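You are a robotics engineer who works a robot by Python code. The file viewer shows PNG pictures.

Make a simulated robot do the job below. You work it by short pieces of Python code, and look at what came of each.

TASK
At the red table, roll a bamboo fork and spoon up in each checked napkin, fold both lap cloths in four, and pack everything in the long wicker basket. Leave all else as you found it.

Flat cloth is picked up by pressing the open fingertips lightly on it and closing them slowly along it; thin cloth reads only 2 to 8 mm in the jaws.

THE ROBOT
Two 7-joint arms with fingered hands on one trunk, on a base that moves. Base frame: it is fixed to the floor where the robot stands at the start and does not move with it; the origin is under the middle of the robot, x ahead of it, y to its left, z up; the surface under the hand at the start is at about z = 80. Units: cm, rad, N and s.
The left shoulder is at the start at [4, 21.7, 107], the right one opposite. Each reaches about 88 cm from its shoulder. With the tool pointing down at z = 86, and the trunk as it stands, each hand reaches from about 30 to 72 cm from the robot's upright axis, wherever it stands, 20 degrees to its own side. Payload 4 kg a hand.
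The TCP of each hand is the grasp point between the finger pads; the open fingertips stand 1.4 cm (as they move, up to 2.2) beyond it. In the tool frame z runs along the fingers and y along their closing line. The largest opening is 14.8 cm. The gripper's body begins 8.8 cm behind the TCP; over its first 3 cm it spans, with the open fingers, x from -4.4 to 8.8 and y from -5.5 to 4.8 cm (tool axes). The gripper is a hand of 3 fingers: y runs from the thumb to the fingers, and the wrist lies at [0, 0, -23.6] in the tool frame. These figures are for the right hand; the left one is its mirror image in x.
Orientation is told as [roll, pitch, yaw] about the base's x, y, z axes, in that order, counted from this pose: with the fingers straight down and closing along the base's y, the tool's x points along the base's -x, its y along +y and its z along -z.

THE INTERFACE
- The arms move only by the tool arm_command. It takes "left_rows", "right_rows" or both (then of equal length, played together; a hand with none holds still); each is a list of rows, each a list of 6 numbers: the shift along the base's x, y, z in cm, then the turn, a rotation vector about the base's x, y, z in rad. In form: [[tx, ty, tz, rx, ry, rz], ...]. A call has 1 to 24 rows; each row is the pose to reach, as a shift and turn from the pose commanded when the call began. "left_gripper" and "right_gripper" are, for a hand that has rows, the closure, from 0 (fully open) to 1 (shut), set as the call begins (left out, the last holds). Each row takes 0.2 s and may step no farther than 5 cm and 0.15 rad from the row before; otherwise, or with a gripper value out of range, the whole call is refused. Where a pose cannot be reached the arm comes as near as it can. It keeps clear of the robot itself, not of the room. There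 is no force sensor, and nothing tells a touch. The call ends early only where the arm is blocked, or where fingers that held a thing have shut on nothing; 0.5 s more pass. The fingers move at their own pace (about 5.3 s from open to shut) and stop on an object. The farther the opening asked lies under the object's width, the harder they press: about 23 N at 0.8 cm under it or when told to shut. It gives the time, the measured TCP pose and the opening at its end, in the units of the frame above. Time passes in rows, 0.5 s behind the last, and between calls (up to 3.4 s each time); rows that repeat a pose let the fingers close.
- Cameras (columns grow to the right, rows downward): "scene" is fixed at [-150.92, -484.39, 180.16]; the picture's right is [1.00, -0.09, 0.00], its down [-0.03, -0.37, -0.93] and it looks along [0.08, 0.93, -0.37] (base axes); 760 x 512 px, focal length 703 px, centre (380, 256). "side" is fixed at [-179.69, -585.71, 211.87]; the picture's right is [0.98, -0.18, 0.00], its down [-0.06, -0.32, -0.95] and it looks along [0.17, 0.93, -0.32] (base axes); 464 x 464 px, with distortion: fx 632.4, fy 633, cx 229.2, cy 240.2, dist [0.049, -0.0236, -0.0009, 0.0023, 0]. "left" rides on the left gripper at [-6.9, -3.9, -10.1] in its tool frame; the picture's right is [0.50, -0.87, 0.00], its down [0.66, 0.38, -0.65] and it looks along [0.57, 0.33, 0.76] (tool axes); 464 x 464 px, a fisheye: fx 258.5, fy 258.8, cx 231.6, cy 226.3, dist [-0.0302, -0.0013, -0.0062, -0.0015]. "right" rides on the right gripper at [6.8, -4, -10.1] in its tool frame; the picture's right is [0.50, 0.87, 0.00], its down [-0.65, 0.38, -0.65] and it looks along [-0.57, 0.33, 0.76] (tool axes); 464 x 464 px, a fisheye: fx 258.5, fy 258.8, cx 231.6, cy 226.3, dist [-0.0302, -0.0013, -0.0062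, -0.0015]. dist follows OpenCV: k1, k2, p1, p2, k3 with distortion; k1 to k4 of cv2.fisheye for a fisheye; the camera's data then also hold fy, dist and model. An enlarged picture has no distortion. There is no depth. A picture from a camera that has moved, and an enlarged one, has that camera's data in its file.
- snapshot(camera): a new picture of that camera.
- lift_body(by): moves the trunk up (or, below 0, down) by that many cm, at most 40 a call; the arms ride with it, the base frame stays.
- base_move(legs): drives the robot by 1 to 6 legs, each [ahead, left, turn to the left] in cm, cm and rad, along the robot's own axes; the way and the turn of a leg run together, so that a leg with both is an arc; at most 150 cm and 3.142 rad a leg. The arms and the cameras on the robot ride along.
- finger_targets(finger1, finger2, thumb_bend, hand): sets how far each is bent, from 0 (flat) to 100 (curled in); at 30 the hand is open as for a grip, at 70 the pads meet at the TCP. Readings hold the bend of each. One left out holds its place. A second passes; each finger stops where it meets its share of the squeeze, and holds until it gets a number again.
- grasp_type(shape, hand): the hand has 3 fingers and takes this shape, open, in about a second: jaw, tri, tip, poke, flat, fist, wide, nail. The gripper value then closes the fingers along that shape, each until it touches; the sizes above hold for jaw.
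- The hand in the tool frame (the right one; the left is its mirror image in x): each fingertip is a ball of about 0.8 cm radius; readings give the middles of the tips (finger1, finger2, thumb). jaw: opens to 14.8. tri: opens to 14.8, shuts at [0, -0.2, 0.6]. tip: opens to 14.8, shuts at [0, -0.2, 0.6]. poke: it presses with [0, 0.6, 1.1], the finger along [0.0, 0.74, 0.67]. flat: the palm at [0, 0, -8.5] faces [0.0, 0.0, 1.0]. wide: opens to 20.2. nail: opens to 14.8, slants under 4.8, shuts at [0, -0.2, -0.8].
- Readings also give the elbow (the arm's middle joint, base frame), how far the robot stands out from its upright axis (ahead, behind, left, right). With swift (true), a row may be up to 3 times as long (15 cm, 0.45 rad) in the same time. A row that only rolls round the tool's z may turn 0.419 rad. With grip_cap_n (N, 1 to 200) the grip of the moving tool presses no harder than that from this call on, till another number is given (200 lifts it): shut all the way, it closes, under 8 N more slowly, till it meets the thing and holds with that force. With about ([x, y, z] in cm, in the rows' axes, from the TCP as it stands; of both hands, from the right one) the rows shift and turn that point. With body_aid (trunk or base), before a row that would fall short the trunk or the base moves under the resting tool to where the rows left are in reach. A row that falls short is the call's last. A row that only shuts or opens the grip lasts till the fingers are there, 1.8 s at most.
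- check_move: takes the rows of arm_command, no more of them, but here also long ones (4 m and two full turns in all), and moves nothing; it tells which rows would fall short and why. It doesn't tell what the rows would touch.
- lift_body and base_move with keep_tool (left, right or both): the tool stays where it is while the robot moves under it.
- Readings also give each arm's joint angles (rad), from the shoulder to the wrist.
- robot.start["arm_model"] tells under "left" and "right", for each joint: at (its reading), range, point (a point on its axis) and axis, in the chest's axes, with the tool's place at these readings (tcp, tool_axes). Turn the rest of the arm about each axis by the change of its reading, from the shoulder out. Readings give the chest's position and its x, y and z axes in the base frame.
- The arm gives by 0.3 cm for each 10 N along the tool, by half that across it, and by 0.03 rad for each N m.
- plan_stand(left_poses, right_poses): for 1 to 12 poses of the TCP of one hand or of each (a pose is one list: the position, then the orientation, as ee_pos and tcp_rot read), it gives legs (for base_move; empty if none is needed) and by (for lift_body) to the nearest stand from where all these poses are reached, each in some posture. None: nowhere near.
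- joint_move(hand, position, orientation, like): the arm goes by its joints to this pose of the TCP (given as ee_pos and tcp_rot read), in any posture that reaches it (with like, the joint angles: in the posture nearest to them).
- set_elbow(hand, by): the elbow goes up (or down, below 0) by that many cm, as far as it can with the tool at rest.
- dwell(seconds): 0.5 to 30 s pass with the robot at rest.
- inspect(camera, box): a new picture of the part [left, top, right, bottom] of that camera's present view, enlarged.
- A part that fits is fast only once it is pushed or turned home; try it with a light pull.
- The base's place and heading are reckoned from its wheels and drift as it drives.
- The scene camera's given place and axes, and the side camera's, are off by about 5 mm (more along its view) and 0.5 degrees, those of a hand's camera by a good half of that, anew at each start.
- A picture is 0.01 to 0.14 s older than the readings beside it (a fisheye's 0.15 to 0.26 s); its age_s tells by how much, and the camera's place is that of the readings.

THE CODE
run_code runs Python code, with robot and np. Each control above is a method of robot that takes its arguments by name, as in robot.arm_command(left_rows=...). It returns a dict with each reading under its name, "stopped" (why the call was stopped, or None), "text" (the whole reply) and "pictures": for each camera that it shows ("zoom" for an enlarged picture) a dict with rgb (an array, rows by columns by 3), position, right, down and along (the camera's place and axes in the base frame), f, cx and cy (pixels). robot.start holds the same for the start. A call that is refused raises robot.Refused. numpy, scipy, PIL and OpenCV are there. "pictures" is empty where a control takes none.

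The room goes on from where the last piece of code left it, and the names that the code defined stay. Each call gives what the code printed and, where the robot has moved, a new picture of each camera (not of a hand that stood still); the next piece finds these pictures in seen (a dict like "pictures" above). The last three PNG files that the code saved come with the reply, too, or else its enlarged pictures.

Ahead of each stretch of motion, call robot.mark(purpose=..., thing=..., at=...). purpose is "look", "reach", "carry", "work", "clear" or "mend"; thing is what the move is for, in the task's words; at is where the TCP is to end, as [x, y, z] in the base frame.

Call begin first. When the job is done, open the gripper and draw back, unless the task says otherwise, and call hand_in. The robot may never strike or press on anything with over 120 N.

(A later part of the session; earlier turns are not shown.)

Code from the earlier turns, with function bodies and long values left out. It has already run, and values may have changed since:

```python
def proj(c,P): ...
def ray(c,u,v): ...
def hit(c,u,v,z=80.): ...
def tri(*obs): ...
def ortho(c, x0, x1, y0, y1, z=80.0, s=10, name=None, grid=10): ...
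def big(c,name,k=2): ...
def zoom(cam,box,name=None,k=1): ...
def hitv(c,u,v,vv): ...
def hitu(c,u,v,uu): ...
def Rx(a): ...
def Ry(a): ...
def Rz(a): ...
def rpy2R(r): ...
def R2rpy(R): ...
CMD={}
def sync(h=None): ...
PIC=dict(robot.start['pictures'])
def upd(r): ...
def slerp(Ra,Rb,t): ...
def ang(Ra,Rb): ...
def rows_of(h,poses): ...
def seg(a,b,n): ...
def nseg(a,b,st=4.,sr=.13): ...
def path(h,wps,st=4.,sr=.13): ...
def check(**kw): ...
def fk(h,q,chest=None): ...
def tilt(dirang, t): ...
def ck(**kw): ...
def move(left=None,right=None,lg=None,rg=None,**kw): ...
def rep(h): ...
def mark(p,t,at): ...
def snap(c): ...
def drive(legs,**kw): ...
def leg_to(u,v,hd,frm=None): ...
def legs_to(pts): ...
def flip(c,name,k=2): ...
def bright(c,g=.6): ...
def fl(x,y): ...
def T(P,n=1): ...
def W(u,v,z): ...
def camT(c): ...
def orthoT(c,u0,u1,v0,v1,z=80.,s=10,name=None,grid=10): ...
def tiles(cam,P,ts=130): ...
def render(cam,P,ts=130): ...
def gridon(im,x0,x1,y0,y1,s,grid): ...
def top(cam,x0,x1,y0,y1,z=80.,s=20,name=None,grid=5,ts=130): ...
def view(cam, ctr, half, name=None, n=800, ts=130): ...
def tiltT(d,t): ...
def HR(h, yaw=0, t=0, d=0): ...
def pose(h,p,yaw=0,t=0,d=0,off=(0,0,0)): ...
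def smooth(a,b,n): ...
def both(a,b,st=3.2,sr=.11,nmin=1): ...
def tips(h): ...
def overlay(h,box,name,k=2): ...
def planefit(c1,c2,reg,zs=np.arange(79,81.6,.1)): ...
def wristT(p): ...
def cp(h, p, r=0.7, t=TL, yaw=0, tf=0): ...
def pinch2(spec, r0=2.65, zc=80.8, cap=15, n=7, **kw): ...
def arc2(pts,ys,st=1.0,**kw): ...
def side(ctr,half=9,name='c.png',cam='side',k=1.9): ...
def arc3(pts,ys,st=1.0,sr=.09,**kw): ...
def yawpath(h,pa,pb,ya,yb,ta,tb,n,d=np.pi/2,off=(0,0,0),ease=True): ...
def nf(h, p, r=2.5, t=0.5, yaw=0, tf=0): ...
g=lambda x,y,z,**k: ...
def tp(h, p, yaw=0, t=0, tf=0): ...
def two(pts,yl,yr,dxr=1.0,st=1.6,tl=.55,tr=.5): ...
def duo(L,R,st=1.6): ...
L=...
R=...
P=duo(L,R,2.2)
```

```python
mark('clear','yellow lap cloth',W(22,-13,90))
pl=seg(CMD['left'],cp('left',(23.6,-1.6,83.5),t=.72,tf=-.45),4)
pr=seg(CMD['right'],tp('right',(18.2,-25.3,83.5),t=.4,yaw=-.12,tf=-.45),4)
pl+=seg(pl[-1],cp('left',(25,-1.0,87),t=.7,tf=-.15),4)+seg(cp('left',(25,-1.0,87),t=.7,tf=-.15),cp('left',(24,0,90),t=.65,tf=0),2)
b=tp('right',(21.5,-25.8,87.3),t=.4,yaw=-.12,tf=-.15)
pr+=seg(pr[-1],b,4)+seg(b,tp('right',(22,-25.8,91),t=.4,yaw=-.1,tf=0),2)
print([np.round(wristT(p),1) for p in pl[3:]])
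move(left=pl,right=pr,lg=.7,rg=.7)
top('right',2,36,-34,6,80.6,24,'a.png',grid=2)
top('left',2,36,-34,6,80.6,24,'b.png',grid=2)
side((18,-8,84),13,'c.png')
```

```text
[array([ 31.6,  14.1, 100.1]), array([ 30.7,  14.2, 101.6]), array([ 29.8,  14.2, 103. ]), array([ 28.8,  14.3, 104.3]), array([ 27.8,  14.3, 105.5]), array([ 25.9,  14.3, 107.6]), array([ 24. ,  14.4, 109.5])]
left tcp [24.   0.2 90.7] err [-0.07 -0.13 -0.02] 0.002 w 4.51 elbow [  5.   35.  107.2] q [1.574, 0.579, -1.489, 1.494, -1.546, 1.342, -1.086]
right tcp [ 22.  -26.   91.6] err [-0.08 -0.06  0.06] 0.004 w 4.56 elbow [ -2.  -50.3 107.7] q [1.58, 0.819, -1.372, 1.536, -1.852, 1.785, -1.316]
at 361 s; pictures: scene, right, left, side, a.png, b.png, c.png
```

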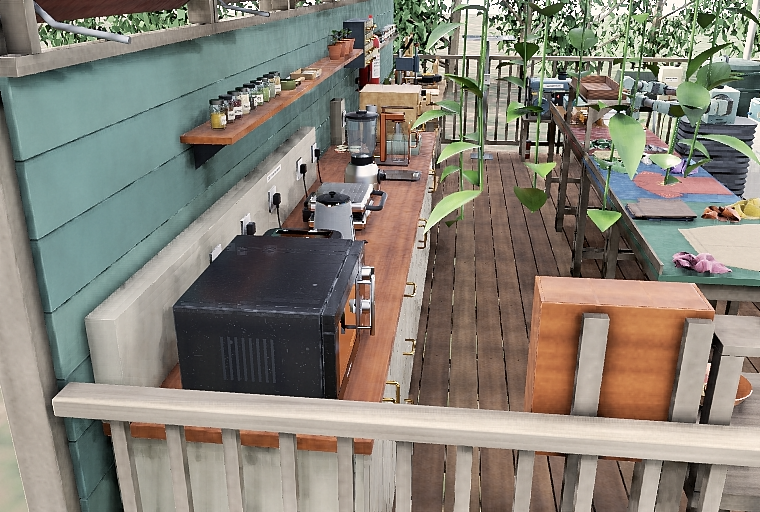

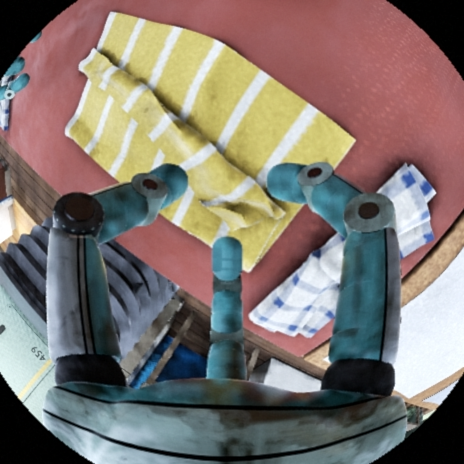

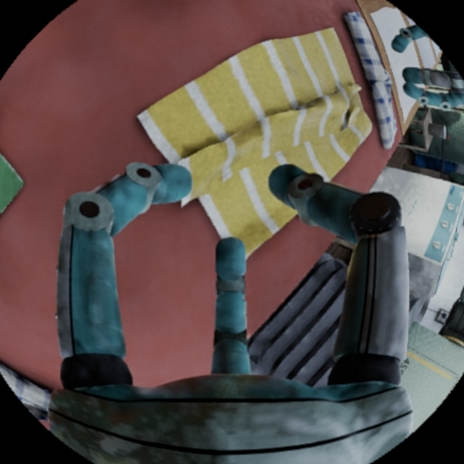

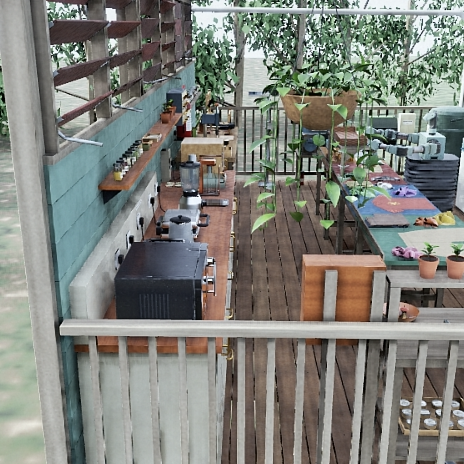

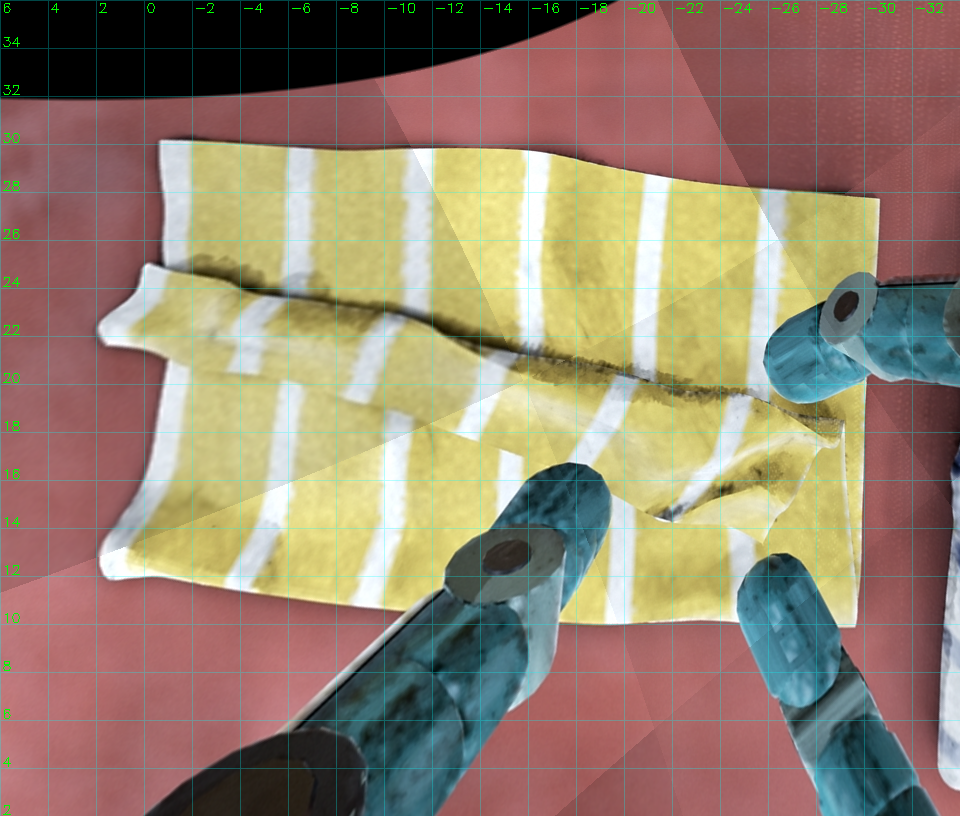

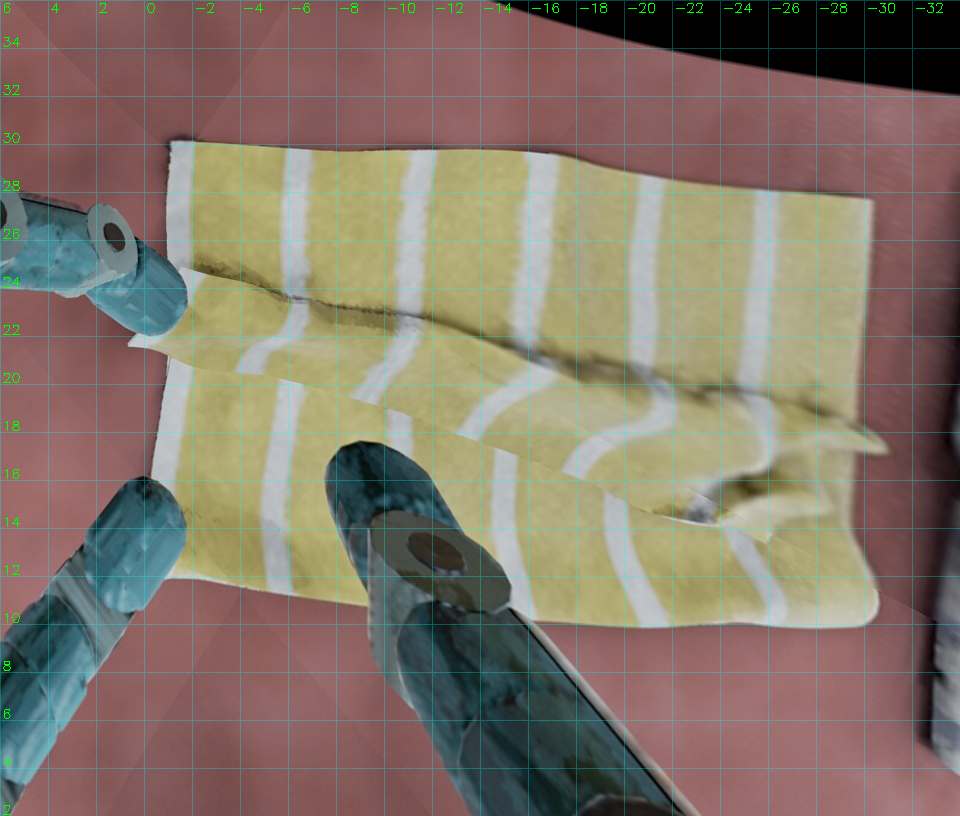

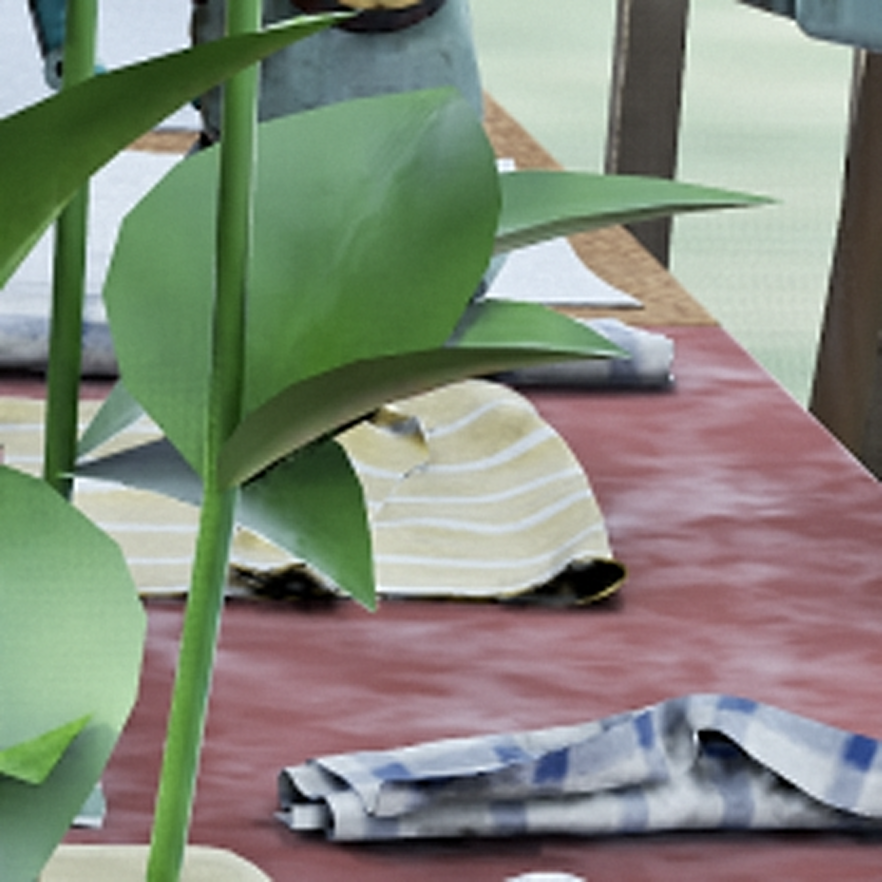

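```python
mark('mend','yellow lap cloth',W(18,-13,82))
RS=3.3
gl=lambda x,y,z: nf('left',(x,y,z),RS,.28,0,.3)
gr=lambda x,y,z: nf('right',(x,y,z),RS,.28,0,.3)
A=gl(20.6,-3.2,83.6);B=gr(15,-23,83.6)
print(wristT(A),wristT(gl(30,-4,81.3)))
P=dict(left=smooth(CMD['left'],A,6),right=smooth(CMD['right'],B,6))
print(ck(**P))
move(**P,lg=.66,rg=.66)
print(np.round(tips('left'),2),np.round(tips('right'),2))
top('right',8,30,-32,-10,81.2,40,'a.png',grid=2)
top('left',12,34,-16,6,81.2,40,'b.png',grid=2)
VL=view('left',(17,-23,81),8,'c.png')
```

```text
[ 16.3   1.9 107.1] [ 25.7   1.1 104.8]
['every row is in reach']
left tcp [23.  -4.5 85.4] err [-0.   -0.17 -0.01] 0.005 w 5.0 elbow [  7.4  28.3 110.7] q [1.695, 0.38, -1.738, 1.733, -2.084, 1.3, -0.545]
right tcp [ 17.4 -21.5  85.5] err [ 0.01 -0.04  0.06] 0.006 w 5.05 elbow [ -3.8 -51.9 104.3] q [1.447, 0.885, -1.393, 2.053, -2.201, 1.543, -0.922]
[[25.93 -3.07 85.26]
 [20.56 -3.1  83.62]
 [22.87 -7.79 85.73]] [[ 20.32 -23.04  85.28]
 [ 15.06 -22.9   83.71]
 [ 17.37 -18.27  85.82]]
at 363 s; pictures: scene, right, left, side, a.png, b.png, c.png
```

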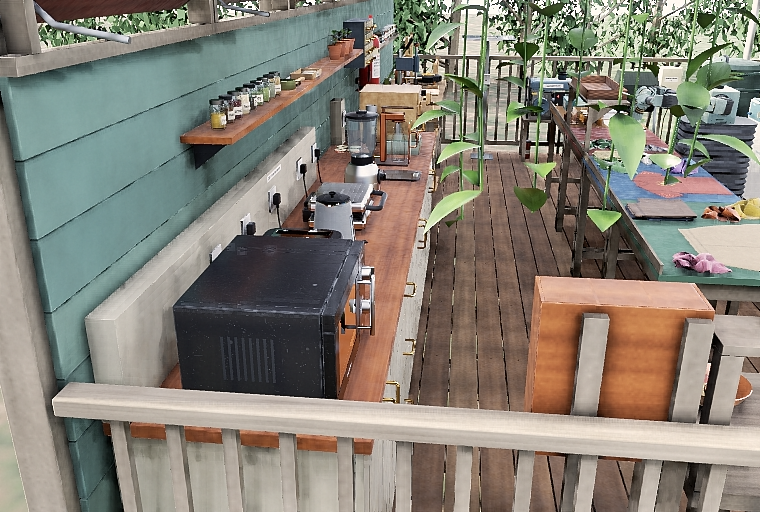

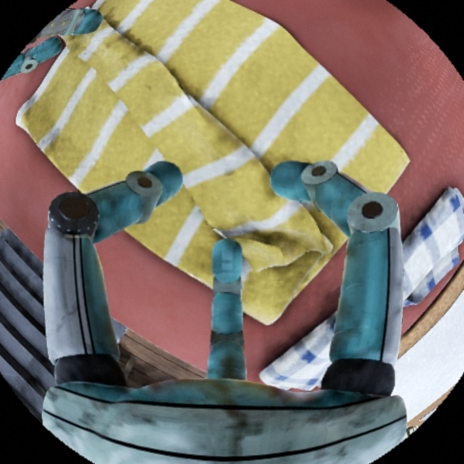

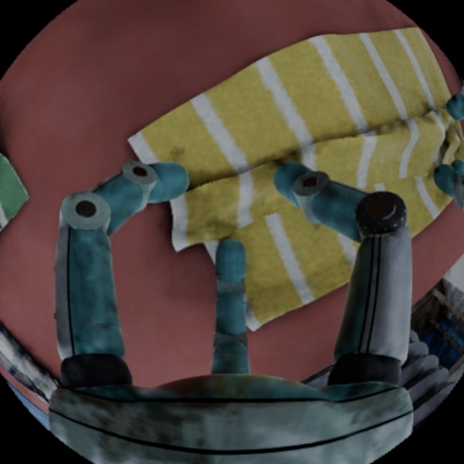

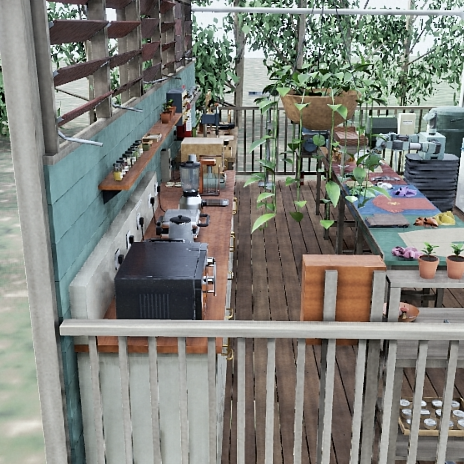

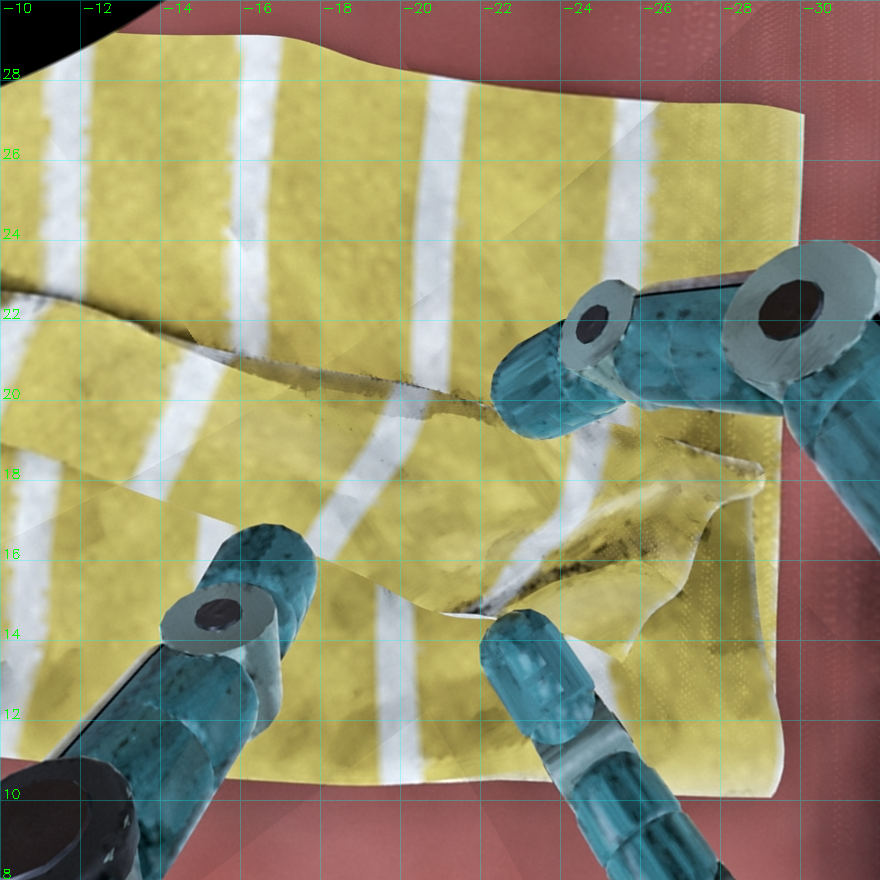

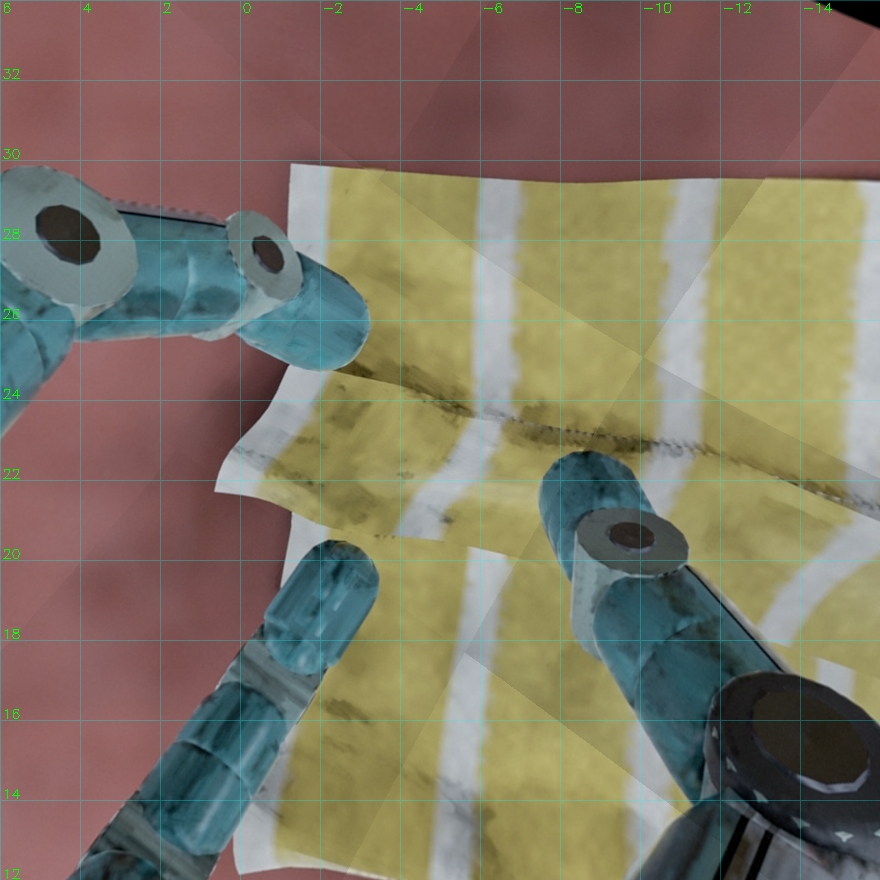

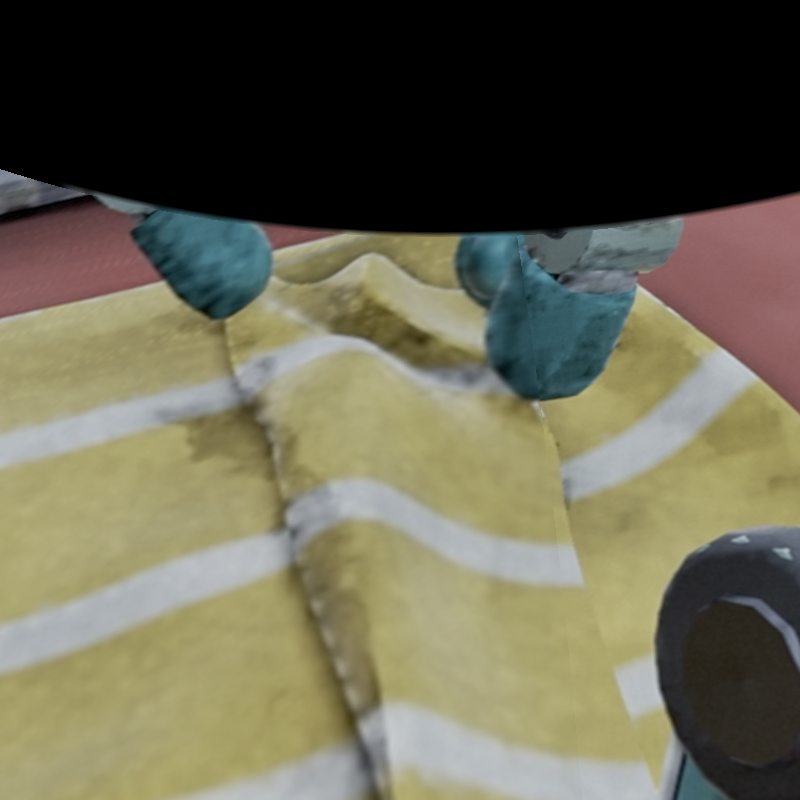

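```python
ZH=81.15
pl=[gl(20.9,-3.0,82.3),gl(21.05,-3.0,81.6),gl(21.1,-3.0,ZH)]
pr=[gr(14.6,-24.0,82.3),gr(14.7,-24.3,81.6),gr(14.75,-24.3,ZH-.08)]
pl+=seg(pl[-1],gl(25.0,-3.8,ZH),5);pr+=seg(pr[-1],gr(19.5,-25.9,ZH-.08),5)
mark('mend','yellow lap cloth',W(28,-16,81.2))
move(left=pl,right=pr)
print(np.round(tips('left'),2),np.round(tips('right'),2))
top('right',6,32,-34,-8,80.8,34,'a.png',grid=2)
top('left',10,36,-20,6,80.8,34,'b.png',grid=2)
```

```text
left tcp [27.4 -5.1 83. ] err [-0.   -0.12  0.02] 0.009 w 5.0 elbow [  8.2  26.1 108.7] q [1.635, 0.318, -1.744, 1.517, -2.035, 1.25, -0.686]
right tcp [ 21.9 -24.5  83. ] err [ 0.06 -0.04  0.08] 0.007 w 5.08 elbow [ -3.8 -51.7 103.1] q [1.405, 0.874, -1.403, 1.848, -2.15, 1.464, -1.091]
[[30.33 -3.72 82.83]
 [24.86 -3.7  81.17]
 [27.28 -8.44 83.31]] [[ 24.78 -25.95  82.76]
 [ 19.51 -25.82  81.2 ]
 [ 21.82 -21.19  83.32]]
at 365 s; pictures: scene, right, left, side, a.png, b.png
```

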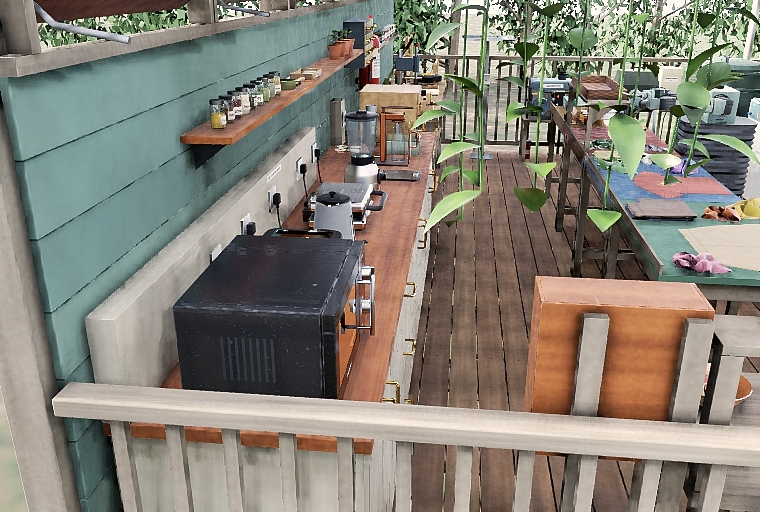

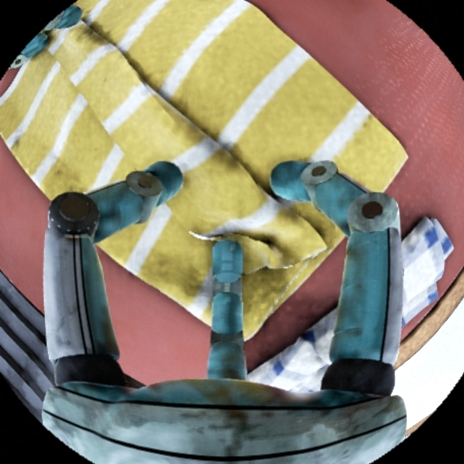

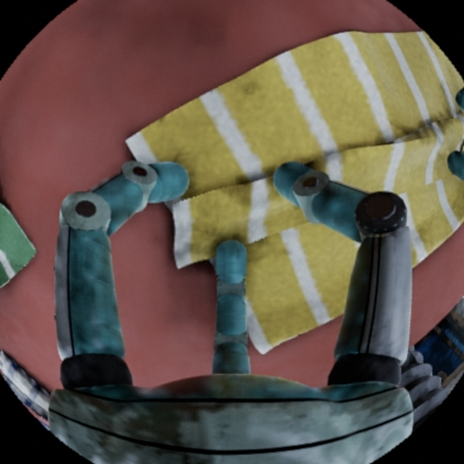

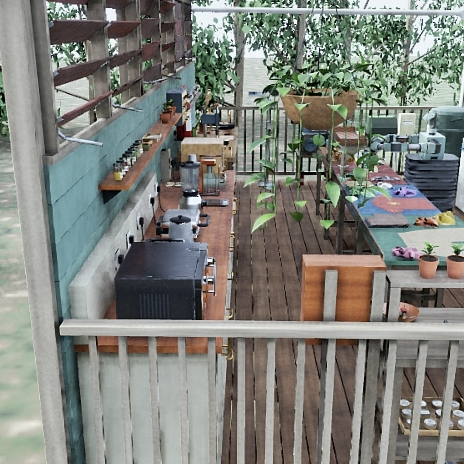

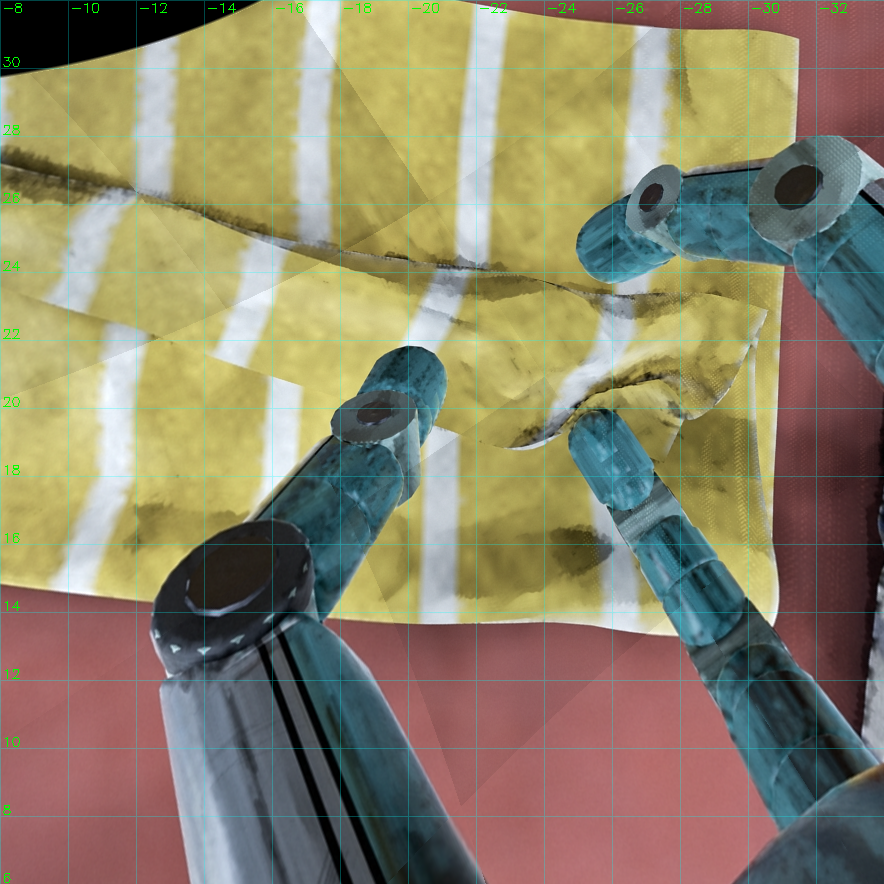

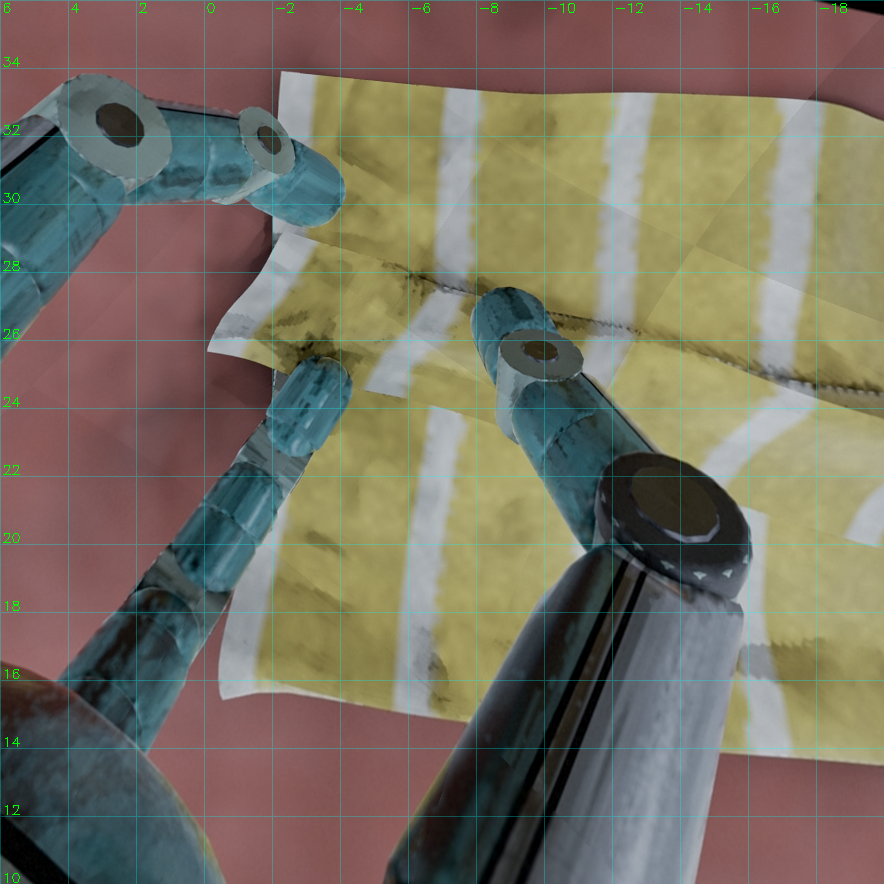

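```python
pl=seg(CMD['left'],gl(21.0,-2.2,ZH),4);pr=seg(CMD['right'],gr(15.8,-24.3,ZH-.08),4)
def sp(h,pn,r,t=.45,yaw=-.15,dz=.2):
    # near fingertip at pn, far fingertip dz higher
    return nf(h,pn,r,t,yaw,np.arcsin(dz/(1.732*r)))
move(left=pl,right=pr)
pl=seg(CMD['left'],gl(20.7,-2.2,82.8),2);pr=seg(CMD['right'],gr(15.5,-24.3,82.8),2)
pl+=smooth(pl[-1],sp('left',(18.6,-3.0,82.9),1.5),5);pr+=smooth(pr[-1],sp('right',(13.5,-24.0,82.9),1.5),5)
move(left=pl[:2],right=pr[:2])
move(left=pl[2:],right=pr[2:],lg=.9,rg=.9)
print(np.round(tips('left'),2),np.round(tips('right'),2))
top('right',6,32,-34,-8,80.8,34,'a.png',grid=2)
top('left',10,36,-20,6,80.8,34,'b.png',grid=2)
```

```text
left tcp [23.4 -3.5 83. ] err [-0.01 -0.08  0.02] 0.008 w 5.08 elbow [  7.4  29.  109.1] q [1.651, 0.398, -1.756, 1.724, -2.112, 1.264, -0.548]
right tcp [ 18.2 -22.7  83. ] err [ 0.03 -0.18  0.13] 0.006 w 5.1 elbow [ -4.5 -52.2 103. ] q [1.395, 0.901, -1.403, 2.012, -2.211, 1.487, -0.956]
left tcp [23.1 -3.5 84.6] err [ 0.   -0.13 -0.  ] 0.006 w 5.02 elbow [  7.2  29.2 110.2] q [1.681, 0.405, -1.745, 1.744, -2.093, 1.286, -0.552]
right tcp [ 17.9 -22.8  84.7] err [ 0.03 -0.11  0.05] 0.006 w 5.13 elbow [ -4.5 -52.5 103.9] q [1.428, 0.906, -1.393, 2.026, -2.192, 1.518, -0.96]
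left tcp [19.7 -3.5 83.8] err [ 0.02 -0.14 -0.09] 0.005 w 1.46 elbow [  6.6  31.7 106.9] q [1.578, 0.478, -1.642, 1.655, -1.745, 1.267, -0.939]
right tcp [ 14.7 -23.7  83.9] err [ 0.06 -0.08  0.04] 0.006 w 1.43 elbow [ -7.1 -54.3 102.3] q [1.333, 0.986, -1.306, 1.983, -1.953, 1.485, -0.939]
[[21.04 -3.31 83.02]
 [18.43 -2.86 82.74]
 [19.47 -5.08 83.97]] [[ 15.97 -24.38  83.14]
 [ 13.39 -23.97  82.91]
 [ 14.92 -22.21  83.98]]
at 371 s; pictures: scene, right, left, side, a.png, b.png
```

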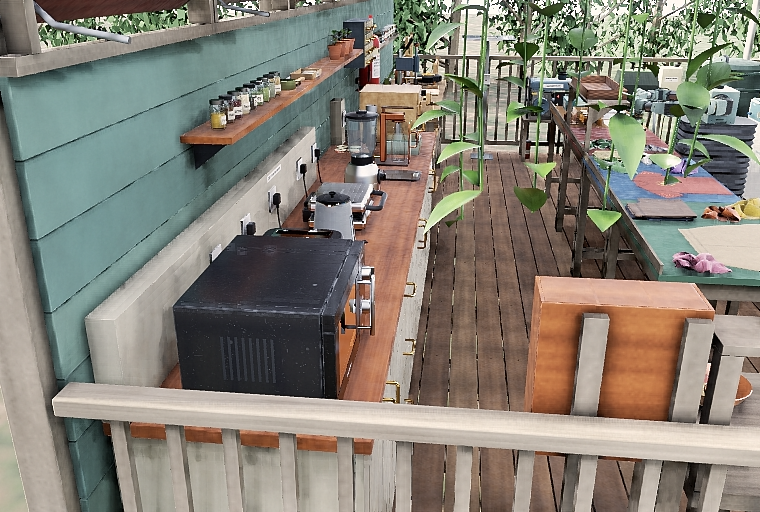

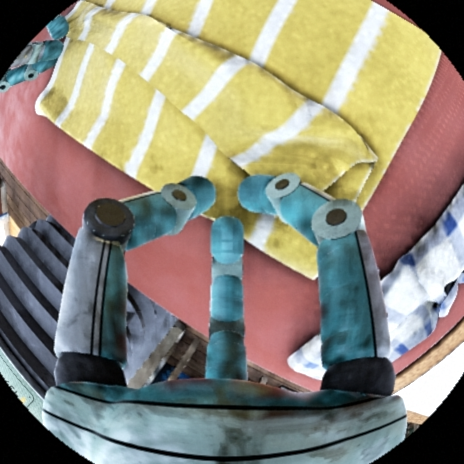

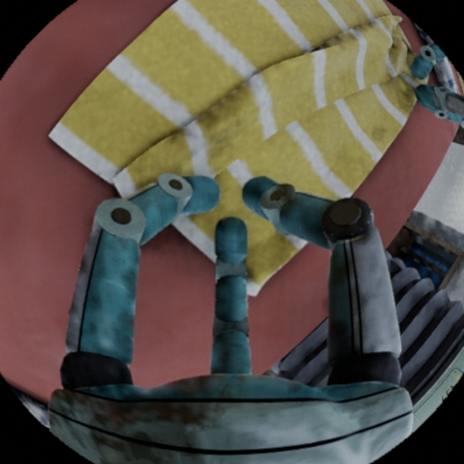

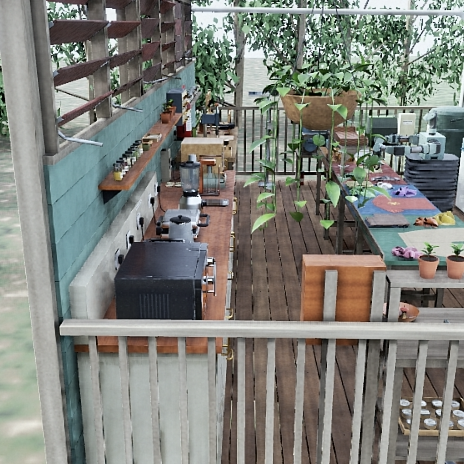

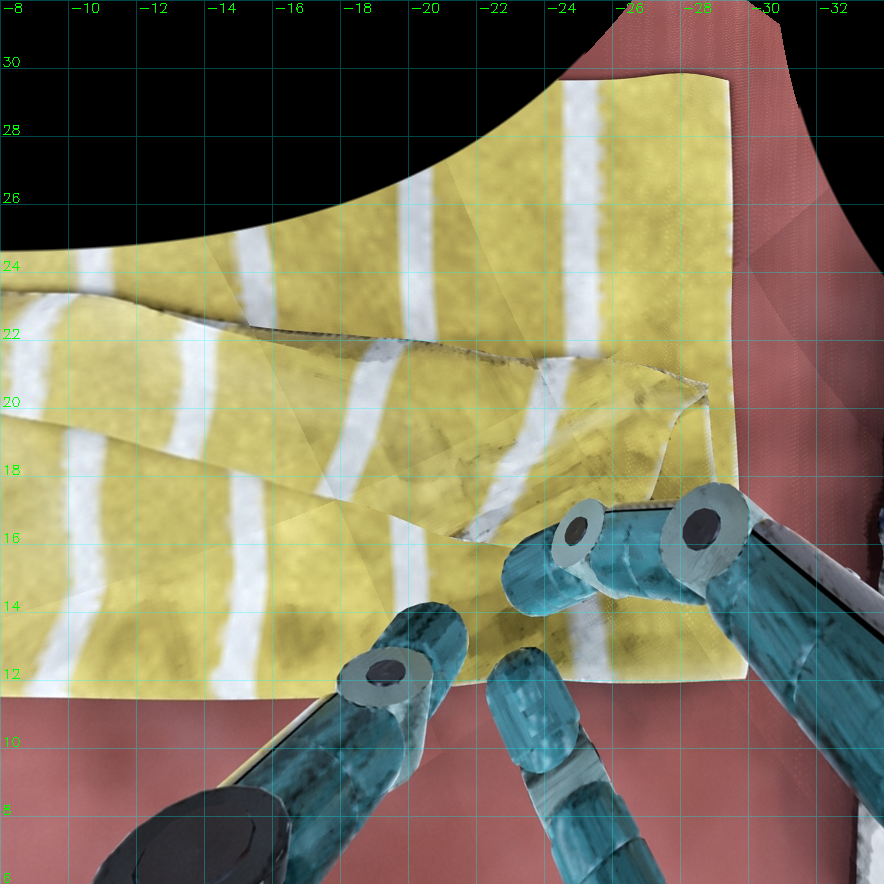

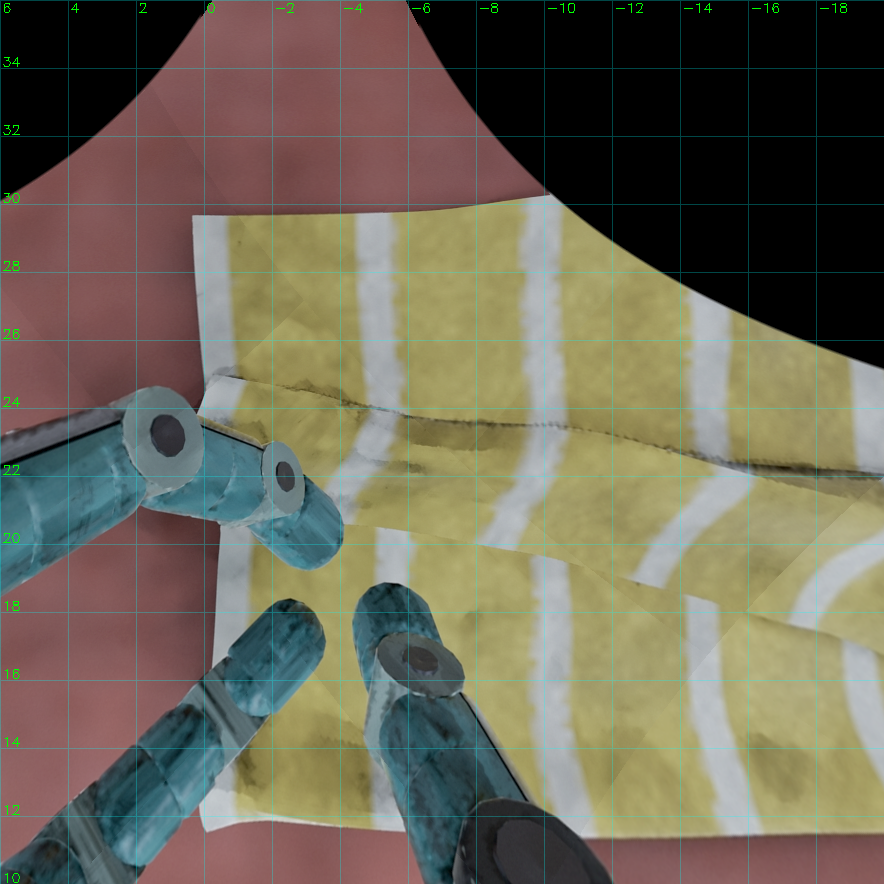

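```python
NL=(18.65,-2.7,80.92);NR=(13.85,-24.6,80.85)
YL,YR=-.12,-.2
def sl(r,z=0): return sp('left',np.add(NL,(0,0,z)),r,t=.5,yaw=YL,dz=.1)
def sr_(r,z=0): return sp('right',np.add(NR,(0,0,z)),r,t=.5,yaw=YR,dz=.1)
gof=lambda r:float(np.clip(1-2*(r-.8)/14.8,0,1))
move(left=[sl(1.5,1.1),sl(1.5,.45),sl(1.5)],right=[sr_(1.5,1.1),sr_(1.5,.45),sr_(1.5)])
print(np.round(tips('left'),2),np.round(tips('right'),2))
rs=np.linspace(1.5,3.4,7)[1:]
move(left=[sl(r) for r in rs],right=[sr_(r) for r in rs],lg=gof(3.4),rg=gof(3.4))
print(np.round(tips('left'),2),np.round(tips('right'),2))
top('right',6,32,-34,-8,80.8,34,'a.png',grid=2)
top('left',10,36,-20,6,80.8,34,'b.png',grid=2)
```

```text
left tcp [19.9 -3.  82. ] err [-0.04 -0.18  0.13] 0.004 w 1.49 elbow [  6.2  32.4 105. ] q [1.518, 0.499, -1.625, 1.627, -1.714, 1.236, -0.962]
right tcp [ 15.2 -24.4  82. ] err [-0.   -0.05  0.16] 0.004 w 1.43 elbow [ -8.1 -54.8 100.9] q [1.257, 1.009, -1.281, 1.937, -1.906, 1.407, -0.941]
[[21.16 -2.89 81.18]
 [18.54 -2.51 81.06]
 [19.68 -4.65 82.27]] [[ 16.43 -25.05  81.16]
 [ 13.8  -24.55  81.04]
 [ 15.46 -22.96  82.11]]
left tcp [21.4 -4.  82.7] err [-0.04 -0.26  0.35] 0.006 w 5.48 elbow [  6.9  30.5 105.4] q [1.532, 0.443, -1.621, 1.517, -1.67, 1.281, -1.03]
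right tcp [ 16.8 -24.   82.6] err [ 0.09 -0.06  0.35] 0.004 w 5.27 elbow [ -6.4 -53.6 101.2] q [1.292, 0.955, -1.29, 1.85, -1.888, 1.456, -0.981]
[[24.71 -2.99 81.18]
 [18.15 -2.26 81.08]
 [21.02 -7.23 83.7 ]] [[ 19.62 -25.89  81.16]
 [ 13.32 -24.55  81.05]
 [ 17.48 -20.73  83.76]]
at 375 s; pictures: scene, right, left, side, a.png, b.png
```

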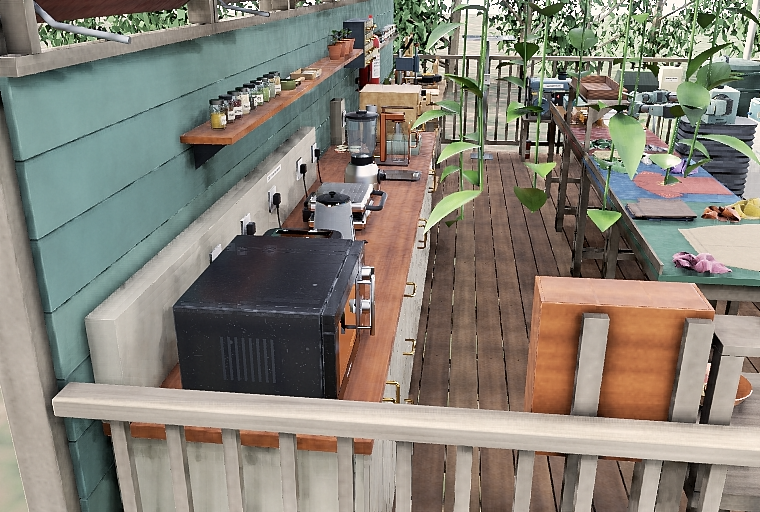

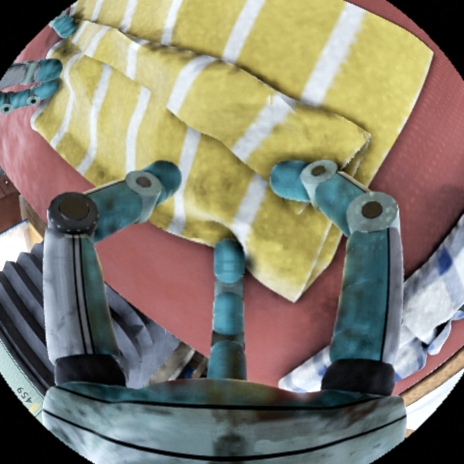

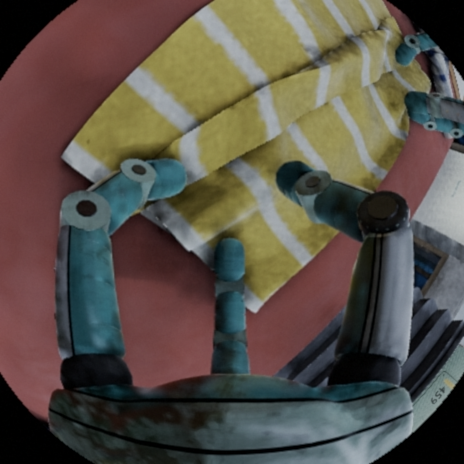

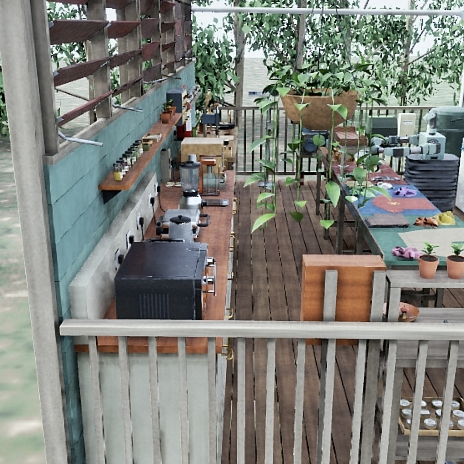

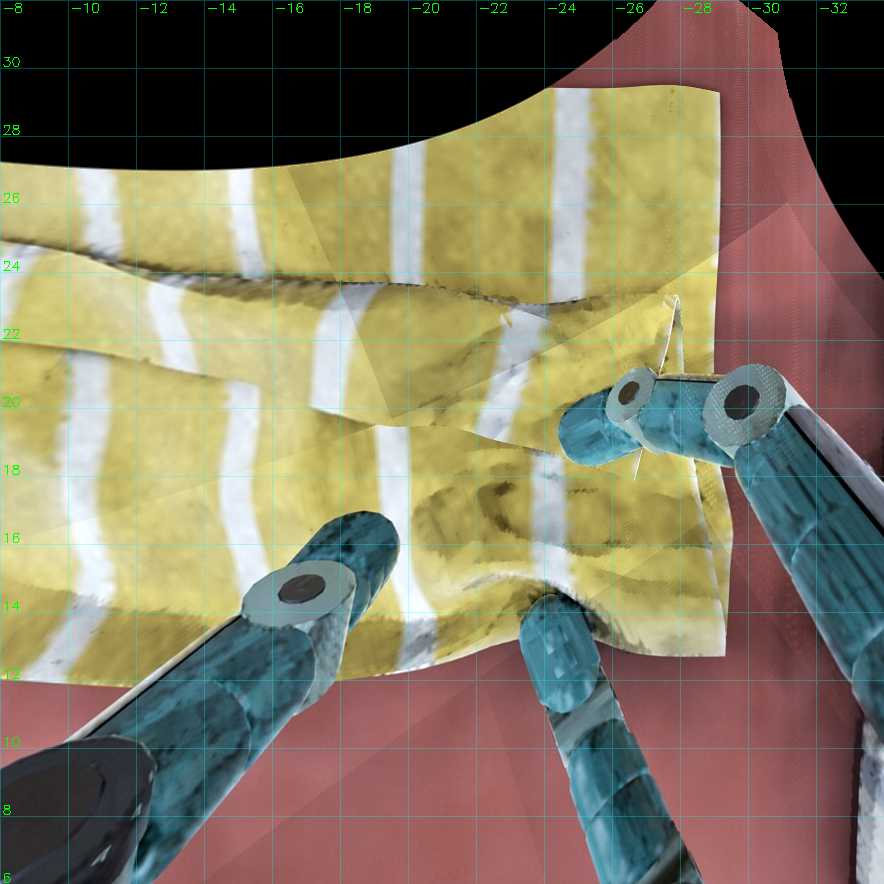

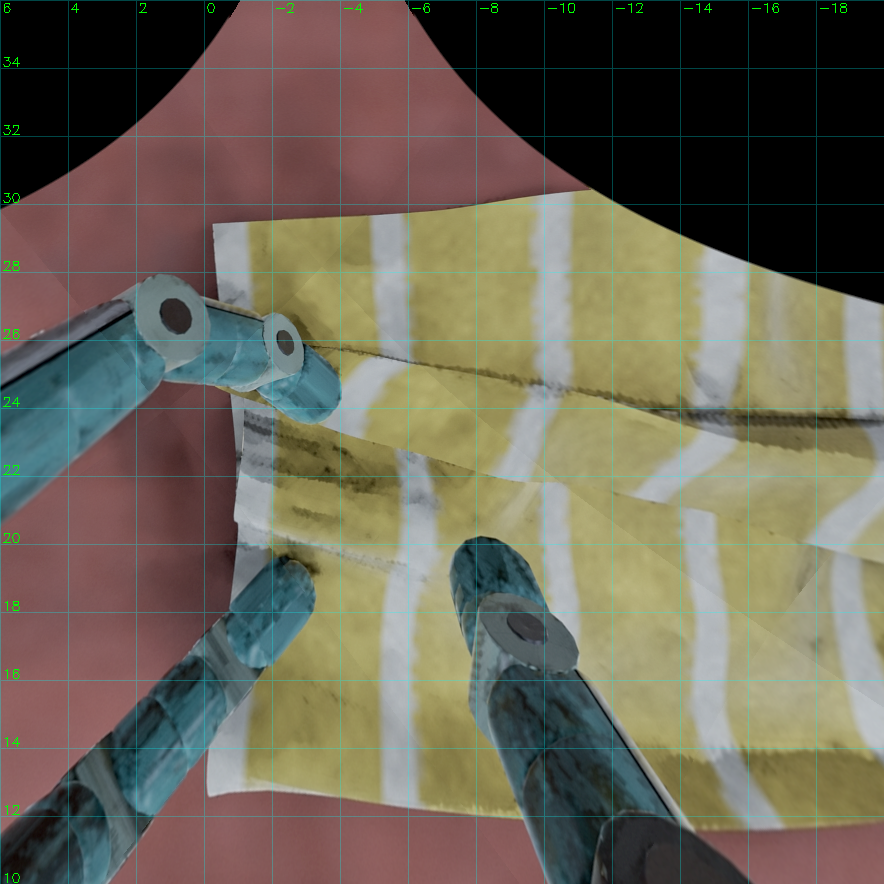

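```python
NL=(18.4,-2.5,81.0);NR=(13.6,-24.7,80.95)
rs=np.linspace(3.5,6.2,8)[1:]
move(left=[sl(r) for r in rs],right=[sr_(r) for r in rs],lg=gof(6.1),rg=gof(6.1))
print(np.round(tips('left'),2),np.round(tips('right'),2))
top('right',6,32,-34,-8,80.8,34,'a.png',grid=2)
top('left',10,36,-20,6,80.8,34,'b.png',grid=2)
```

```text
left tcp [23.3 -5.4 83.2] err [ 0.07 -0.18  0.14] 0.012 w 10.91 elbow [  7.7  28.1 105.7] q [1.543, 0.374, -1.618, 1.382, -1.63, 1.328, -1.117]
right tcp [ 19.3 -23.4  83.1] err [ 0.05 -0.04  0.13] 0.003 w 10.75 elbow [ -4.8 -52.2 101.5] q [1.319, 0.897, -1.295, 1.756, -1.876, 1.478, -1.026]
[[ 28.86  -3.68  81.17]
 [ 18.51  -2.33  81.1 ]
 [ 22.6  -10.91  85.59]] [[ 23.94 -26.82  81.19]
 [ 14.   -24.74  81.02]
 [ 20.32 -17.79  85.54]]
at 378 s; pictures: scene, right, left, side, a.png, b.png
```

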